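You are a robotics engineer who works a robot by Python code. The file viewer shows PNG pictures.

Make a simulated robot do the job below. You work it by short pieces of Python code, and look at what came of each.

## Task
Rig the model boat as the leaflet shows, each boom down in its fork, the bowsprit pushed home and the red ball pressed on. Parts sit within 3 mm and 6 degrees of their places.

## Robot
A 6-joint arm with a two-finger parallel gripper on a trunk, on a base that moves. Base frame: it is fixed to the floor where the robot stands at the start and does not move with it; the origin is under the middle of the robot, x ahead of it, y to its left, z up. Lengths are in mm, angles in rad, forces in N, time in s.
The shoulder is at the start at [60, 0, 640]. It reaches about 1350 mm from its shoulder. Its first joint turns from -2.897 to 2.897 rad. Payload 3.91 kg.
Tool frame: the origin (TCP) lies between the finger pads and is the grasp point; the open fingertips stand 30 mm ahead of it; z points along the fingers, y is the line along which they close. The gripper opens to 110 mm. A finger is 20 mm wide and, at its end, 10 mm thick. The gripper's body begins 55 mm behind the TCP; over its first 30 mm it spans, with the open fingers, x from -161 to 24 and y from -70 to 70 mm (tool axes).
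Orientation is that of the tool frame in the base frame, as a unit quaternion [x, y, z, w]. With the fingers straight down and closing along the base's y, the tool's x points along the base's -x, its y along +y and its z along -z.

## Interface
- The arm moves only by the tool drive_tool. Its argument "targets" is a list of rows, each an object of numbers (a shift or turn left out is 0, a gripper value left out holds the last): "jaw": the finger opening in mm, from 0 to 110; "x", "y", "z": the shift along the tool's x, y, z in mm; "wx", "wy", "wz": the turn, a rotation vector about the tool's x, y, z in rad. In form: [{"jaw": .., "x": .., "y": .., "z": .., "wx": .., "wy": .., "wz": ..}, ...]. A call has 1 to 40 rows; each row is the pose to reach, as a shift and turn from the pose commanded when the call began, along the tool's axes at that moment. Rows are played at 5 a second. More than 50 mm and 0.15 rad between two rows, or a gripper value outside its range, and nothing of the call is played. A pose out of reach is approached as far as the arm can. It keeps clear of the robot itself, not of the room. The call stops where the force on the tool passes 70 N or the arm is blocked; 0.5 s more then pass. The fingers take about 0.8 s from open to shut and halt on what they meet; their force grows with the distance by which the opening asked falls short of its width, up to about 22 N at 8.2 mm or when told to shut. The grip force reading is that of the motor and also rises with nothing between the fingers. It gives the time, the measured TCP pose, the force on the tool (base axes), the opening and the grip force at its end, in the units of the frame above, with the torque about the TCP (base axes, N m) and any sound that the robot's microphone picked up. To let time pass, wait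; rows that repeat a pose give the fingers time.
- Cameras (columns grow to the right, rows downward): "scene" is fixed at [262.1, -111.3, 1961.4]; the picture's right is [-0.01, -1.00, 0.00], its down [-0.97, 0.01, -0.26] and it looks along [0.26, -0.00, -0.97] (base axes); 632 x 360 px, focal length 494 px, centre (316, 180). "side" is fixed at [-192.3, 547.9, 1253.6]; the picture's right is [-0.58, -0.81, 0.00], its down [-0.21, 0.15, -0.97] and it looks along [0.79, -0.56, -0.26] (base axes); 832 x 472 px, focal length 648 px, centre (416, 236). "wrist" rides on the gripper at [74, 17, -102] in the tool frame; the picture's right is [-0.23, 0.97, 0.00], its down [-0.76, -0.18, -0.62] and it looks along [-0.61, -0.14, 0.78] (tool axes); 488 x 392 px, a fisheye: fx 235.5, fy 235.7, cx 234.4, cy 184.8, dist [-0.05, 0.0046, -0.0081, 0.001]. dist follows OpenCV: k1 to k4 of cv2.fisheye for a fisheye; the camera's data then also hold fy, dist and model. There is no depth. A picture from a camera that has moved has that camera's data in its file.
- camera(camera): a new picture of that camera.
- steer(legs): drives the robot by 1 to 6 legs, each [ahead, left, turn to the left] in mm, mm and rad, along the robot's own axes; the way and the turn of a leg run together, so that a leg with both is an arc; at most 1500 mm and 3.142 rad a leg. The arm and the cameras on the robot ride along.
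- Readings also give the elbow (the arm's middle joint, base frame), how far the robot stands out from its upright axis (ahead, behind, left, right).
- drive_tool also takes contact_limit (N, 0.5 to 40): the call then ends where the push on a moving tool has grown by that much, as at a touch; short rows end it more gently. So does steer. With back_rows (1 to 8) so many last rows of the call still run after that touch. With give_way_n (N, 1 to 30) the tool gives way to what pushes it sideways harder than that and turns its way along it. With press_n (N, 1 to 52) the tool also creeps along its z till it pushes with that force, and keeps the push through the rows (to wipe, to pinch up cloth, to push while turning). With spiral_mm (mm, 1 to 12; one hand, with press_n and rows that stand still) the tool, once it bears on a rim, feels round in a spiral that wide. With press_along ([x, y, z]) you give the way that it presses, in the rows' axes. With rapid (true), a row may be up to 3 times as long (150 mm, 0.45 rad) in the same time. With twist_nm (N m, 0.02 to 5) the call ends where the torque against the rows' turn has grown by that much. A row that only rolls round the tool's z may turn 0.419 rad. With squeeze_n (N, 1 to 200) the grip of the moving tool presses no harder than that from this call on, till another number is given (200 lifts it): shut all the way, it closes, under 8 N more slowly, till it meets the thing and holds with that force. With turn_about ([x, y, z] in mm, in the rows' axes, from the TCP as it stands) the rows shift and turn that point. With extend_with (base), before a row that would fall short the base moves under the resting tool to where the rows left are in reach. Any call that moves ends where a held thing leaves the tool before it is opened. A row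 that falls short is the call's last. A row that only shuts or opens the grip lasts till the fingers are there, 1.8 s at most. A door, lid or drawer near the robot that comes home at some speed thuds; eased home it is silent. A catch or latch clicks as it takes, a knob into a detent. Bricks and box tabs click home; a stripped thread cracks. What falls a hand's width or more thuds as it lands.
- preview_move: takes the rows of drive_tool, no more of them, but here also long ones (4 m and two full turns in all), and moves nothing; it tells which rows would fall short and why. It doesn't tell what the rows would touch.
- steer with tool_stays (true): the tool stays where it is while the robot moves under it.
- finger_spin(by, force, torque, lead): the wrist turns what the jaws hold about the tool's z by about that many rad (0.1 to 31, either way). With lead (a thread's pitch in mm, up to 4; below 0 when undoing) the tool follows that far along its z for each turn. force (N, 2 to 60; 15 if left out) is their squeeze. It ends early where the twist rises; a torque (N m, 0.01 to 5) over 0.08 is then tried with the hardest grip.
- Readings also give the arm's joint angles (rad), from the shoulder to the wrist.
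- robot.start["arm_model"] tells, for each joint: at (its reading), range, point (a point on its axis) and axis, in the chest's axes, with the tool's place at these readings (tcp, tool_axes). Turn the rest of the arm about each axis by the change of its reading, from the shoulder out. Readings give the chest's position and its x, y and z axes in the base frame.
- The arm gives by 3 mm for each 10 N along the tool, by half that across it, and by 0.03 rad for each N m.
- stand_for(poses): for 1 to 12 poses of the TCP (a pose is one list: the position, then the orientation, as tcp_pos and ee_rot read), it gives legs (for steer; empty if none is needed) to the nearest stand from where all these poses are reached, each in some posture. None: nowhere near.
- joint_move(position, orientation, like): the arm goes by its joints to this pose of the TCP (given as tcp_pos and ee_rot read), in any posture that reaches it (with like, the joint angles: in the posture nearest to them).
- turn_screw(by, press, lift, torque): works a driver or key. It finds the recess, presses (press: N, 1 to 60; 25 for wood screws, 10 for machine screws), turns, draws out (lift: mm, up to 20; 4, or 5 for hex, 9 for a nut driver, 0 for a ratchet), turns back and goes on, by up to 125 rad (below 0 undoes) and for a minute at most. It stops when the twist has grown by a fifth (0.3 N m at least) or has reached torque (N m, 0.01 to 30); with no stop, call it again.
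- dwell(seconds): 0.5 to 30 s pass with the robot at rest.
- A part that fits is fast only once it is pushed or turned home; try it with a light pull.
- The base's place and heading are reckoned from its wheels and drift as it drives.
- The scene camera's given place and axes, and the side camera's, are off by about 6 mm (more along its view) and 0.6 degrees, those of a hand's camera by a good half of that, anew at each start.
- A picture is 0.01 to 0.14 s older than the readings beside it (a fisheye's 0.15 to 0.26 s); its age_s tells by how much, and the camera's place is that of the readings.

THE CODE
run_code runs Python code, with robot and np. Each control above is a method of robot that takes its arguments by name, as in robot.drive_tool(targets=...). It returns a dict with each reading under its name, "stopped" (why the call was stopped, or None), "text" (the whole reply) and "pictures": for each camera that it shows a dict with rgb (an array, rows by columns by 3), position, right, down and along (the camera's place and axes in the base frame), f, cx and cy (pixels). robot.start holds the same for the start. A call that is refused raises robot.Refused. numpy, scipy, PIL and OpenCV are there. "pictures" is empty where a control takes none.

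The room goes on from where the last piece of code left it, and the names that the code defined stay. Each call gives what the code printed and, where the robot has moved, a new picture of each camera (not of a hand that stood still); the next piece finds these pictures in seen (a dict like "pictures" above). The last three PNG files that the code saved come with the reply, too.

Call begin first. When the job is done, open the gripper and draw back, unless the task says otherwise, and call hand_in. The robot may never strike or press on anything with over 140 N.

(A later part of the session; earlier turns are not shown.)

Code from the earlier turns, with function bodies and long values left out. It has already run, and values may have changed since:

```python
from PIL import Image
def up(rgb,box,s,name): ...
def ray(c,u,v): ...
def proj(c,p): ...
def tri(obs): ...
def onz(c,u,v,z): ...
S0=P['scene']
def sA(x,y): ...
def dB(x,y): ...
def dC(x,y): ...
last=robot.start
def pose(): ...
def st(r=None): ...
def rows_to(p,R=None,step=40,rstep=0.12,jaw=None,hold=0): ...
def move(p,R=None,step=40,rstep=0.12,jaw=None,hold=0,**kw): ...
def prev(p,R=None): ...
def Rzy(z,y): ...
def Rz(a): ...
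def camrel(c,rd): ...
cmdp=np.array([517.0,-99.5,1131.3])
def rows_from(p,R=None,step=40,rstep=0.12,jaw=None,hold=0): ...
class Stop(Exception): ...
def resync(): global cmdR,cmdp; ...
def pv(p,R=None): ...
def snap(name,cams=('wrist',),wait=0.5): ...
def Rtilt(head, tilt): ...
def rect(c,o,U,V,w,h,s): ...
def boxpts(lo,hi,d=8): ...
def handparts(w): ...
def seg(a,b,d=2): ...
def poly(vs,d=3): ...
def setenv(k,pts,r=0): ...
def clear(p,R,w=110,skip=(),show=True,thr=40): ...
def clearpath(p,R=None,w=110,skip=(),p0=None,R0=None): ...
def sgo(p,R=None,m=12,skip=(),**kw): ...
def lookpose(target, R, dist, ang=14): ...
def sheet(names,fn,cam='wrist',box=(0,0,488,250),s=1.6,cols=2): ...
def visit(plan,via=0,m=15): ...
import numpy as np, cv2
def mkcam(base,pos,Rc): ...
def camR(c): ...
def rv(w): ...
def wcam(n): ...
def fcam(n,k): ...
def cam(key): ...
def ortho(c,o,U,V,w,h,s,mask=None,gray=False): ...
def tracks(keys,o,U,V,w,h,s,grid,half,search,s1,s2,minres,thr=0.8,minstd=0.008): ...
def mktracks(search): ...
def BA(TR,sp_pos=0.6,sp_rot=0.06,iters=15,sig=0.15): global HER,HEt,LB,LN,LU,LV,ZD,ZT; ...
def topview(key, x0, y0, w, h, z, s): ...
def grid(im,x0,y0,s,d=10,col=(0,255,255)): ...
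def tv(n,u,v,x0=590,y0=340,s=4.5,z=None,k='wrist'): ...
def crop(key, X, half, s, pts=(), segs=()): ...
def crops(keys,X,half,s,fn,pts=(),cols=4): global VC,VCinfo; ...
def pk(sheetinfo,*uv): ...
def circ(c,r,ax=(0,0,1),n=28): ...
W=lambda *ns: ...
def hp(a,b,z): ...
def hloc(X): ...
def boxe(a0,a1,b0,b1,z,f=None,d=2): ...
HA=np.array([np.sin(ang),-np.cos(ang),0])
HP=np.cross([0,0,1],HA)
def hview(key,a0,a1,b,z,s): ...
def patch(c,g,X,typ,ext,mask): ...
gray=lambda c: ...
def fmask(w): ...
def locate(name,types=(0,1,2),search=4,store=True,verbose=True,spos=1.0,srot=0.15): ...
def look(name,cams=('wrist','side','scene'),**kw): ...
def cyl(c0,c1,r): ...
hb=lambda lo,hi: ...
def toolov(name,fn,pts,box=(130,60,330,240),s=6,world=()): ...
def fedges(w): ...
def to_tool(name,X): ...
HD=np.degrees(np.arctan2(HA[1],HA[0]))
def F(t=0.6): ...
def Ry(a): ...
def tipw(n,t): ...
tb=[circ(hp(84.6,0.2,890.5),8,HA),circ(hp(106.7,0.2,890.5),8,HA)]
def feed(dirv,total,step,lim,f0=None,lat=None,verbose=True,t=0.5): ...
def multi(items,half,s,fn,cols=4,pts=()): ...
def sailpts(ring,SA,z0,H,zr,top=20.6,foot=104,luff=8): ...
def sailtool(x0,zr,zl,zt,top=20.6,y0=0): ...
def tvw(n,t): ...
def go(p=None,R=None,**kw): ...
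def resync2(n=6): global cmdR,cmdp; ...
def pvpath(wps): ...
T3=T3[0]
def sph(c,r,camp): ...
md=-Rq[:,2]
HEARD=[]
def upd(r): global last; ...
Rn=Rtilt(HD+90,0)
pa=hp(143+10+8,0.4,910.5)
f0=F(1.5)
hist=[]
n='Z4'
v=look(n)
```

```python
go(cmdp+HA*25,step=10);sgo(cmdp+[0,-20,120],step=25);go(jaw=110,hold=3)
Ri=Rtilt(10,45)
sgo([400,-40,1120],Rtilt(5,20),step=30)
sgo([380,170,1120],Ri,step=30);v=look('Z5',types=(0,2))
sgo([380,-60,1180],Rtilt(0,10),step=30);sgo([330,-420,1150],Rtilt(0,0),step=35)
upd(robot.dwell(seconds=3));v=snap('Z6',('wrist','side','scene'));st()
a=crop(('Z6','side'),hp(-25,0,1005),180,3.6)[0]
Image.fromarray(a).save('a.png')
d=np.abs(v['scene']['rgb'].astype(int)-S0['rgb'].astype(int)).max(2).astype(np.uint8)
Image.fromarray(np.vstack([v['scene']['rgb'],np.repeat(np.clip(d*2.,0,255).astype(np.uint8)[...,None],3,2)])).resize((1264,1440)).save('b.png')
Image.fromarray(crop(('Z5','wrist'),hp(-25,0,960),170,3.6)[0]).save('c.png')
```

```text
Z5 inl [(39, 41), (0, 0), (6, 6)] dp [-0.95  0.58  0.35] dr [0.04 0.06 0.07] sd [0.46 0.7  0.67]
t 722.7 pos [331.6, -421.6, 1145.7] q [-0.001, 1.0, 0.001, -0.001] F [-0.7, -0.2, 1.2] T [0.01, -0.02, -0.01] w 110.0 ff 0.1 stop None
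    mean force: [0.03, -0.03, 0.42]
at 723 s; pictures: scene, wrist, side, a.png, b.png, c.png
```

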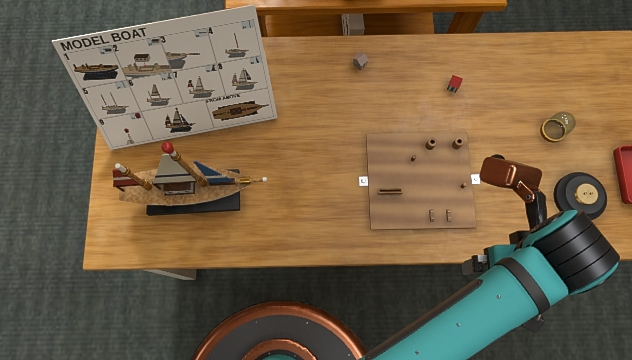

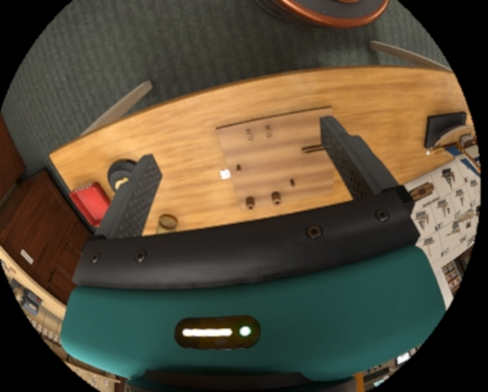

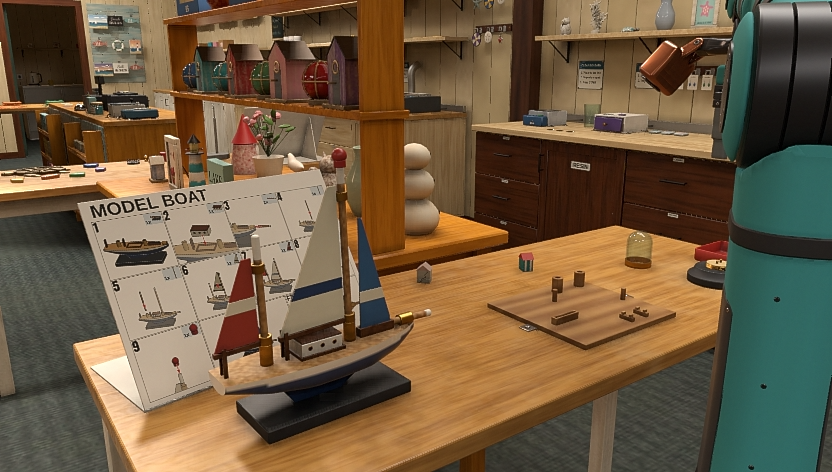

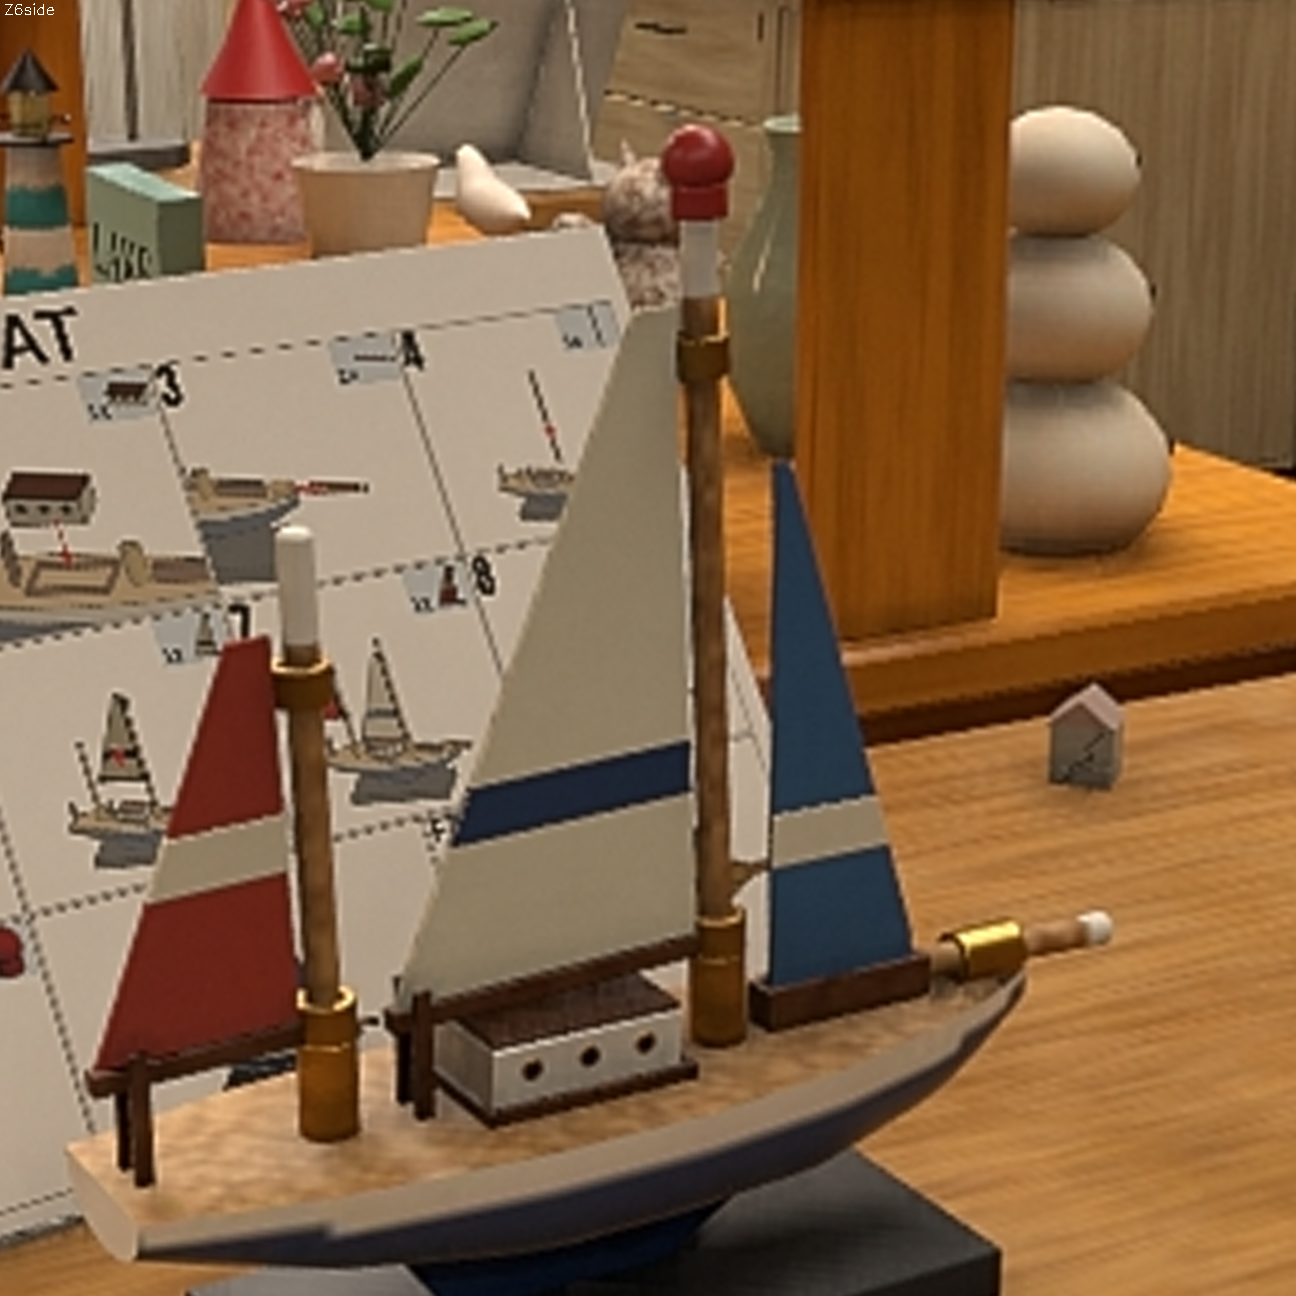

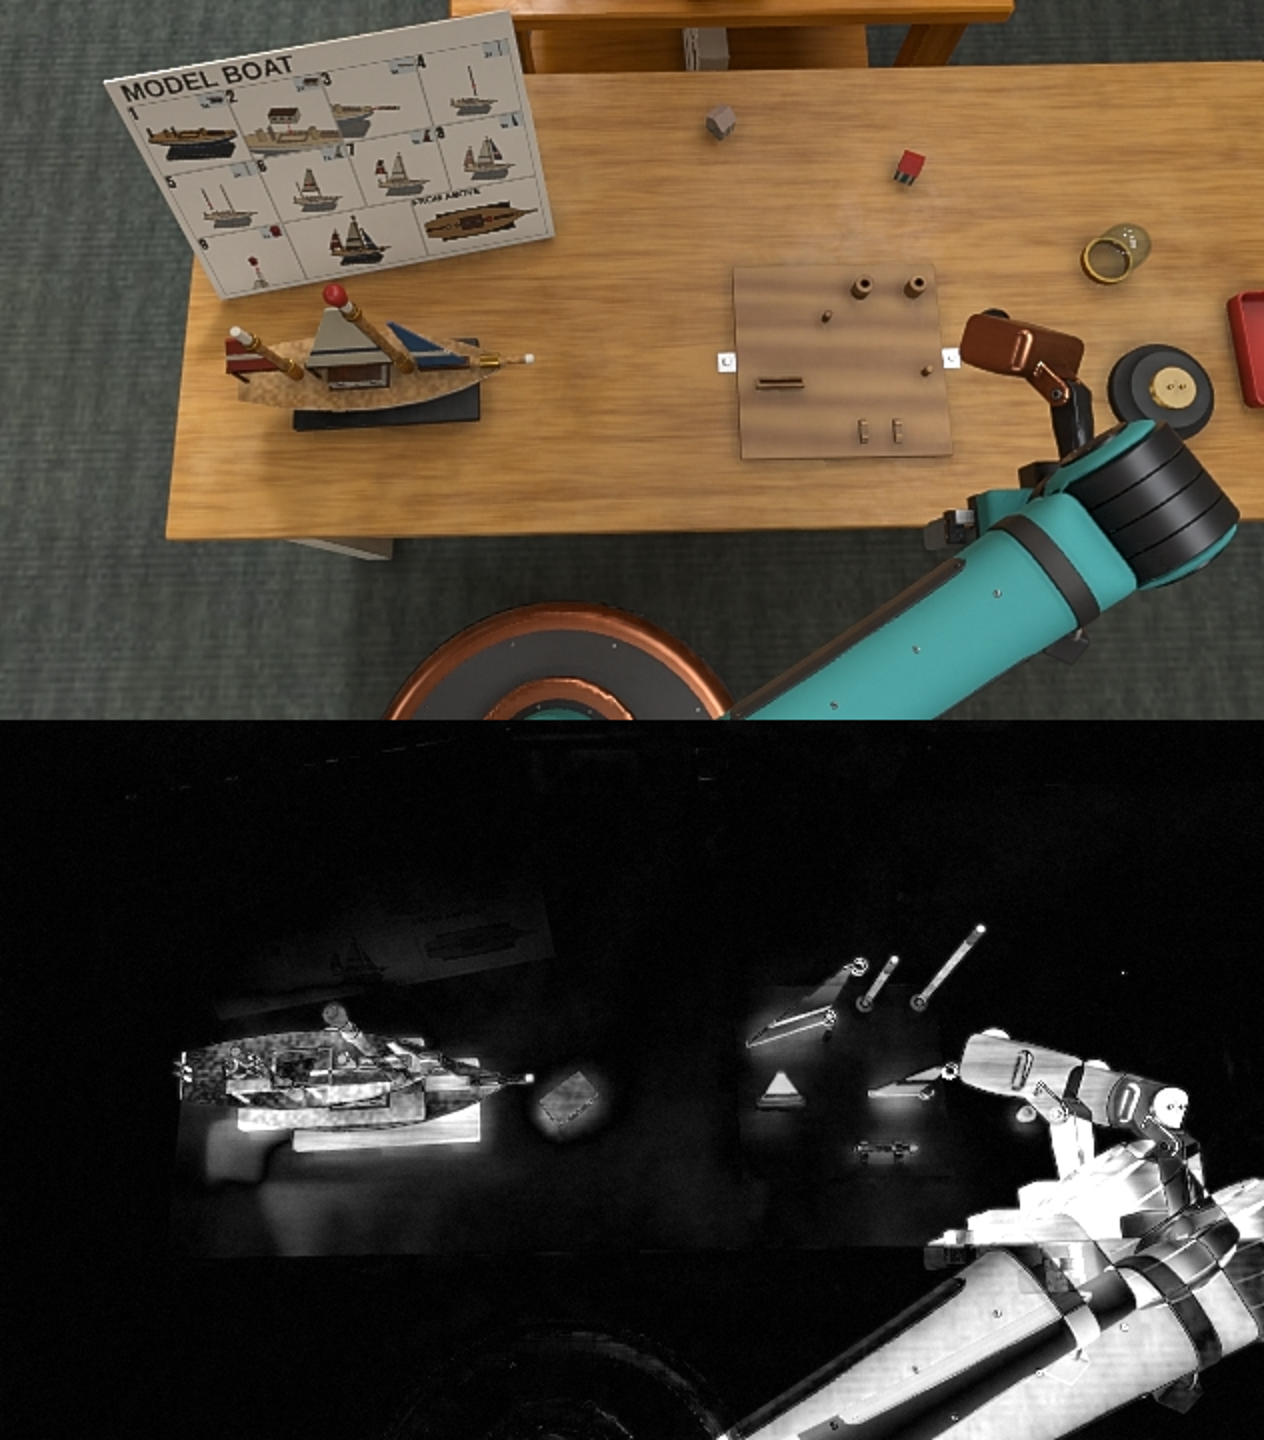

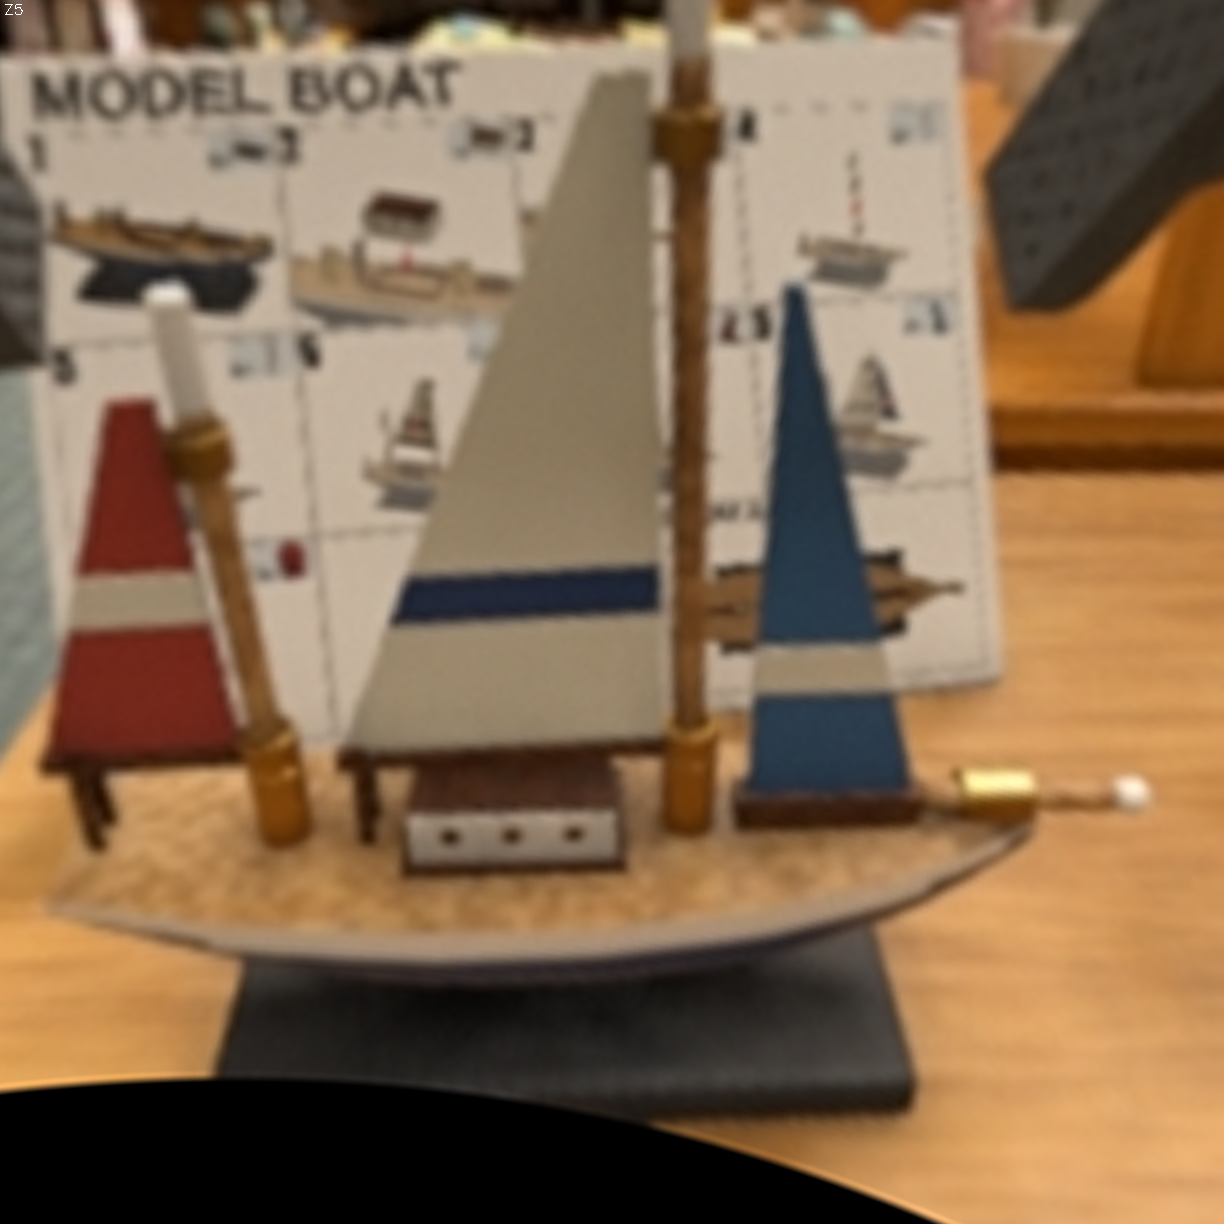

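```python
from PIL import Image
for c in ["scene","side"]:
    r = robot.camera(camera=c)
    im = Image.fromarray(np.asarray(r["pictures"][c]["rgb"]).astype(np.uint8))
    im.resize((im.width*2, im.height*2), Image.LANCZOS).save(f"/tmp/final_{c}.png")
print(r["text"][:1200])
```

```text
taken
at 723 s; pictures: final_scene.png, final_side.png
```

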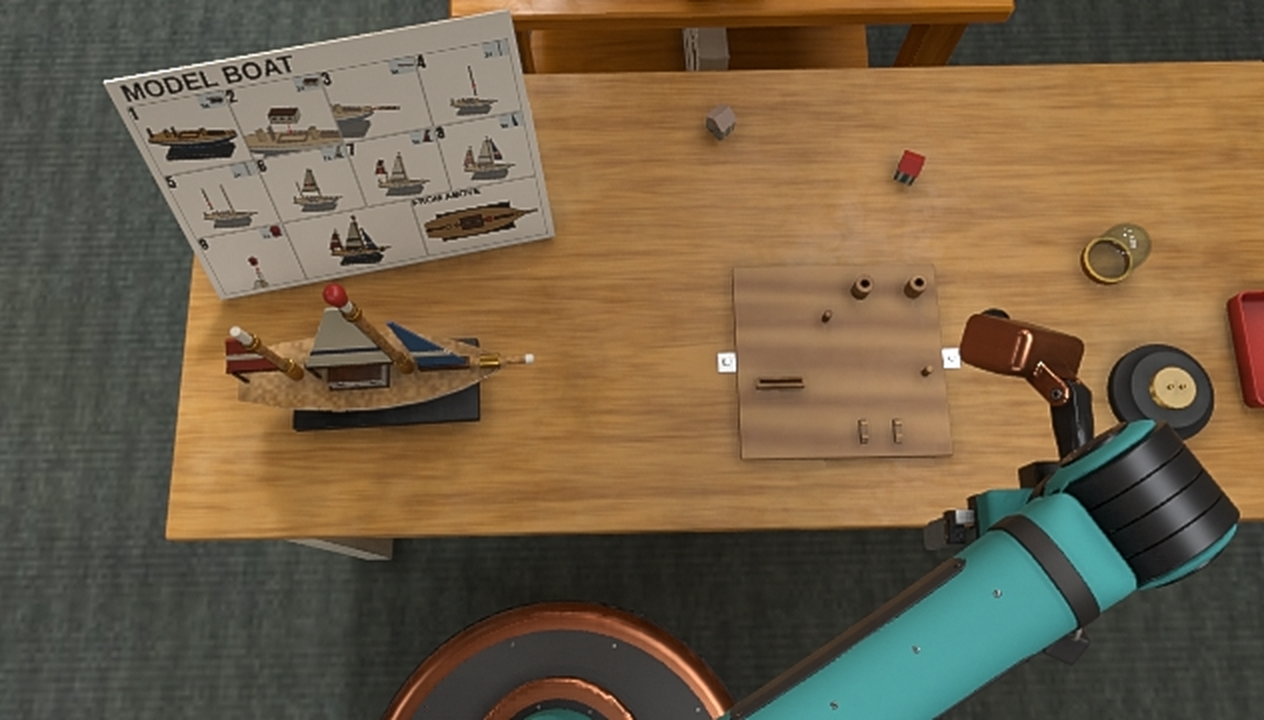

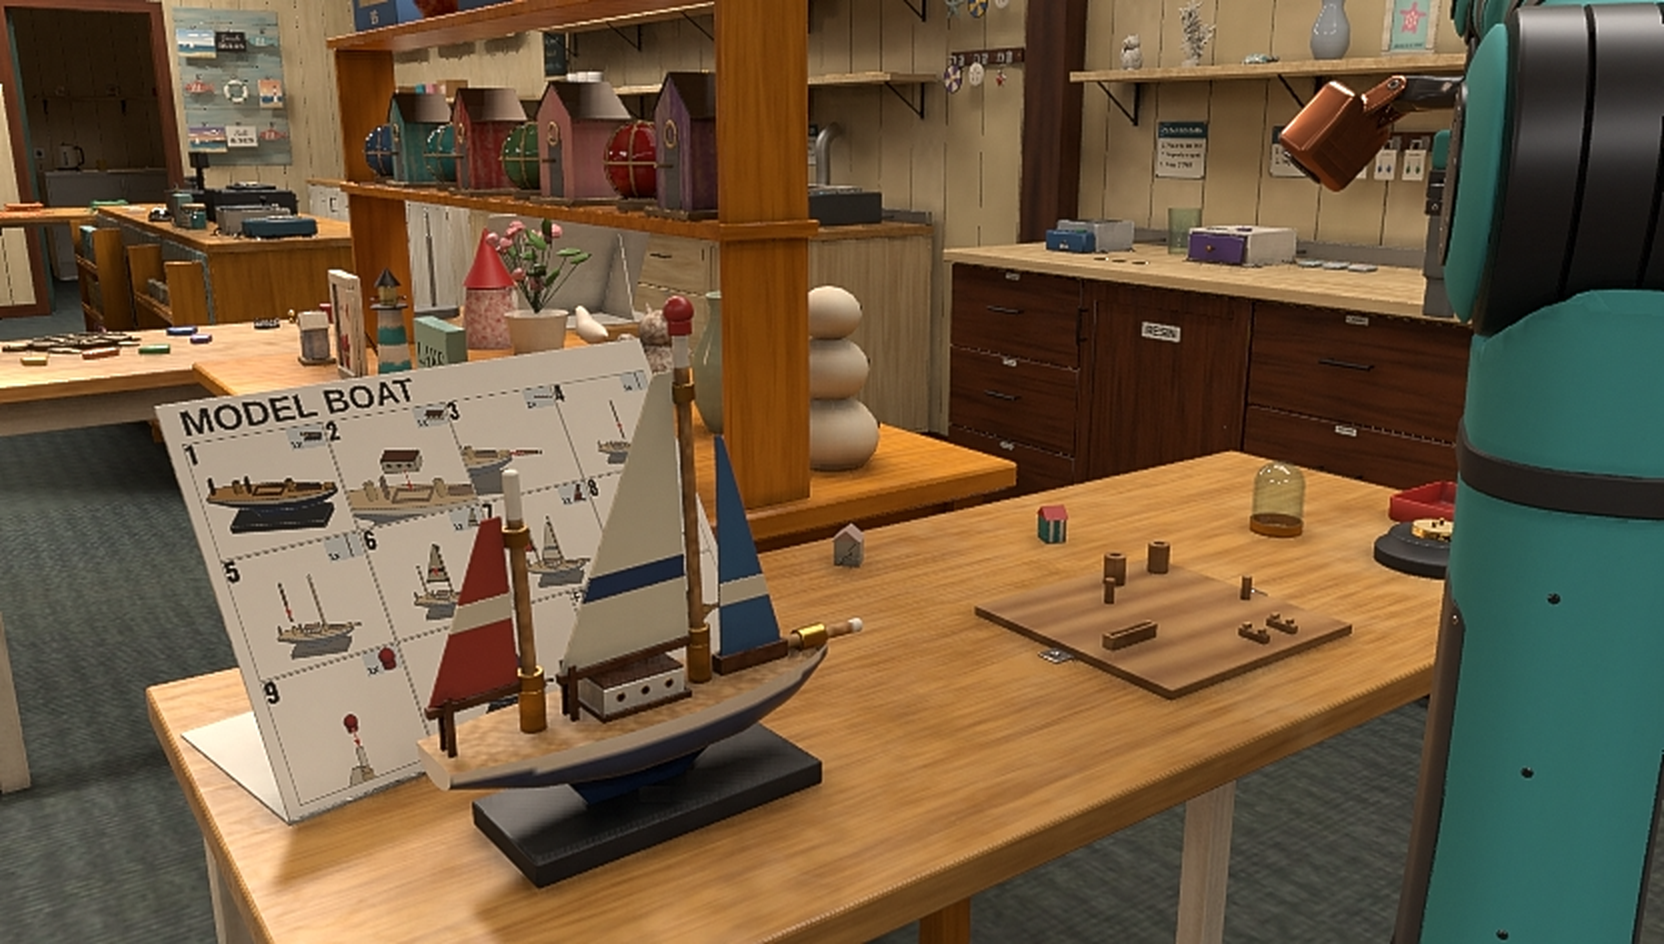

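Request:
hand_in()

```text
Handed in.
```

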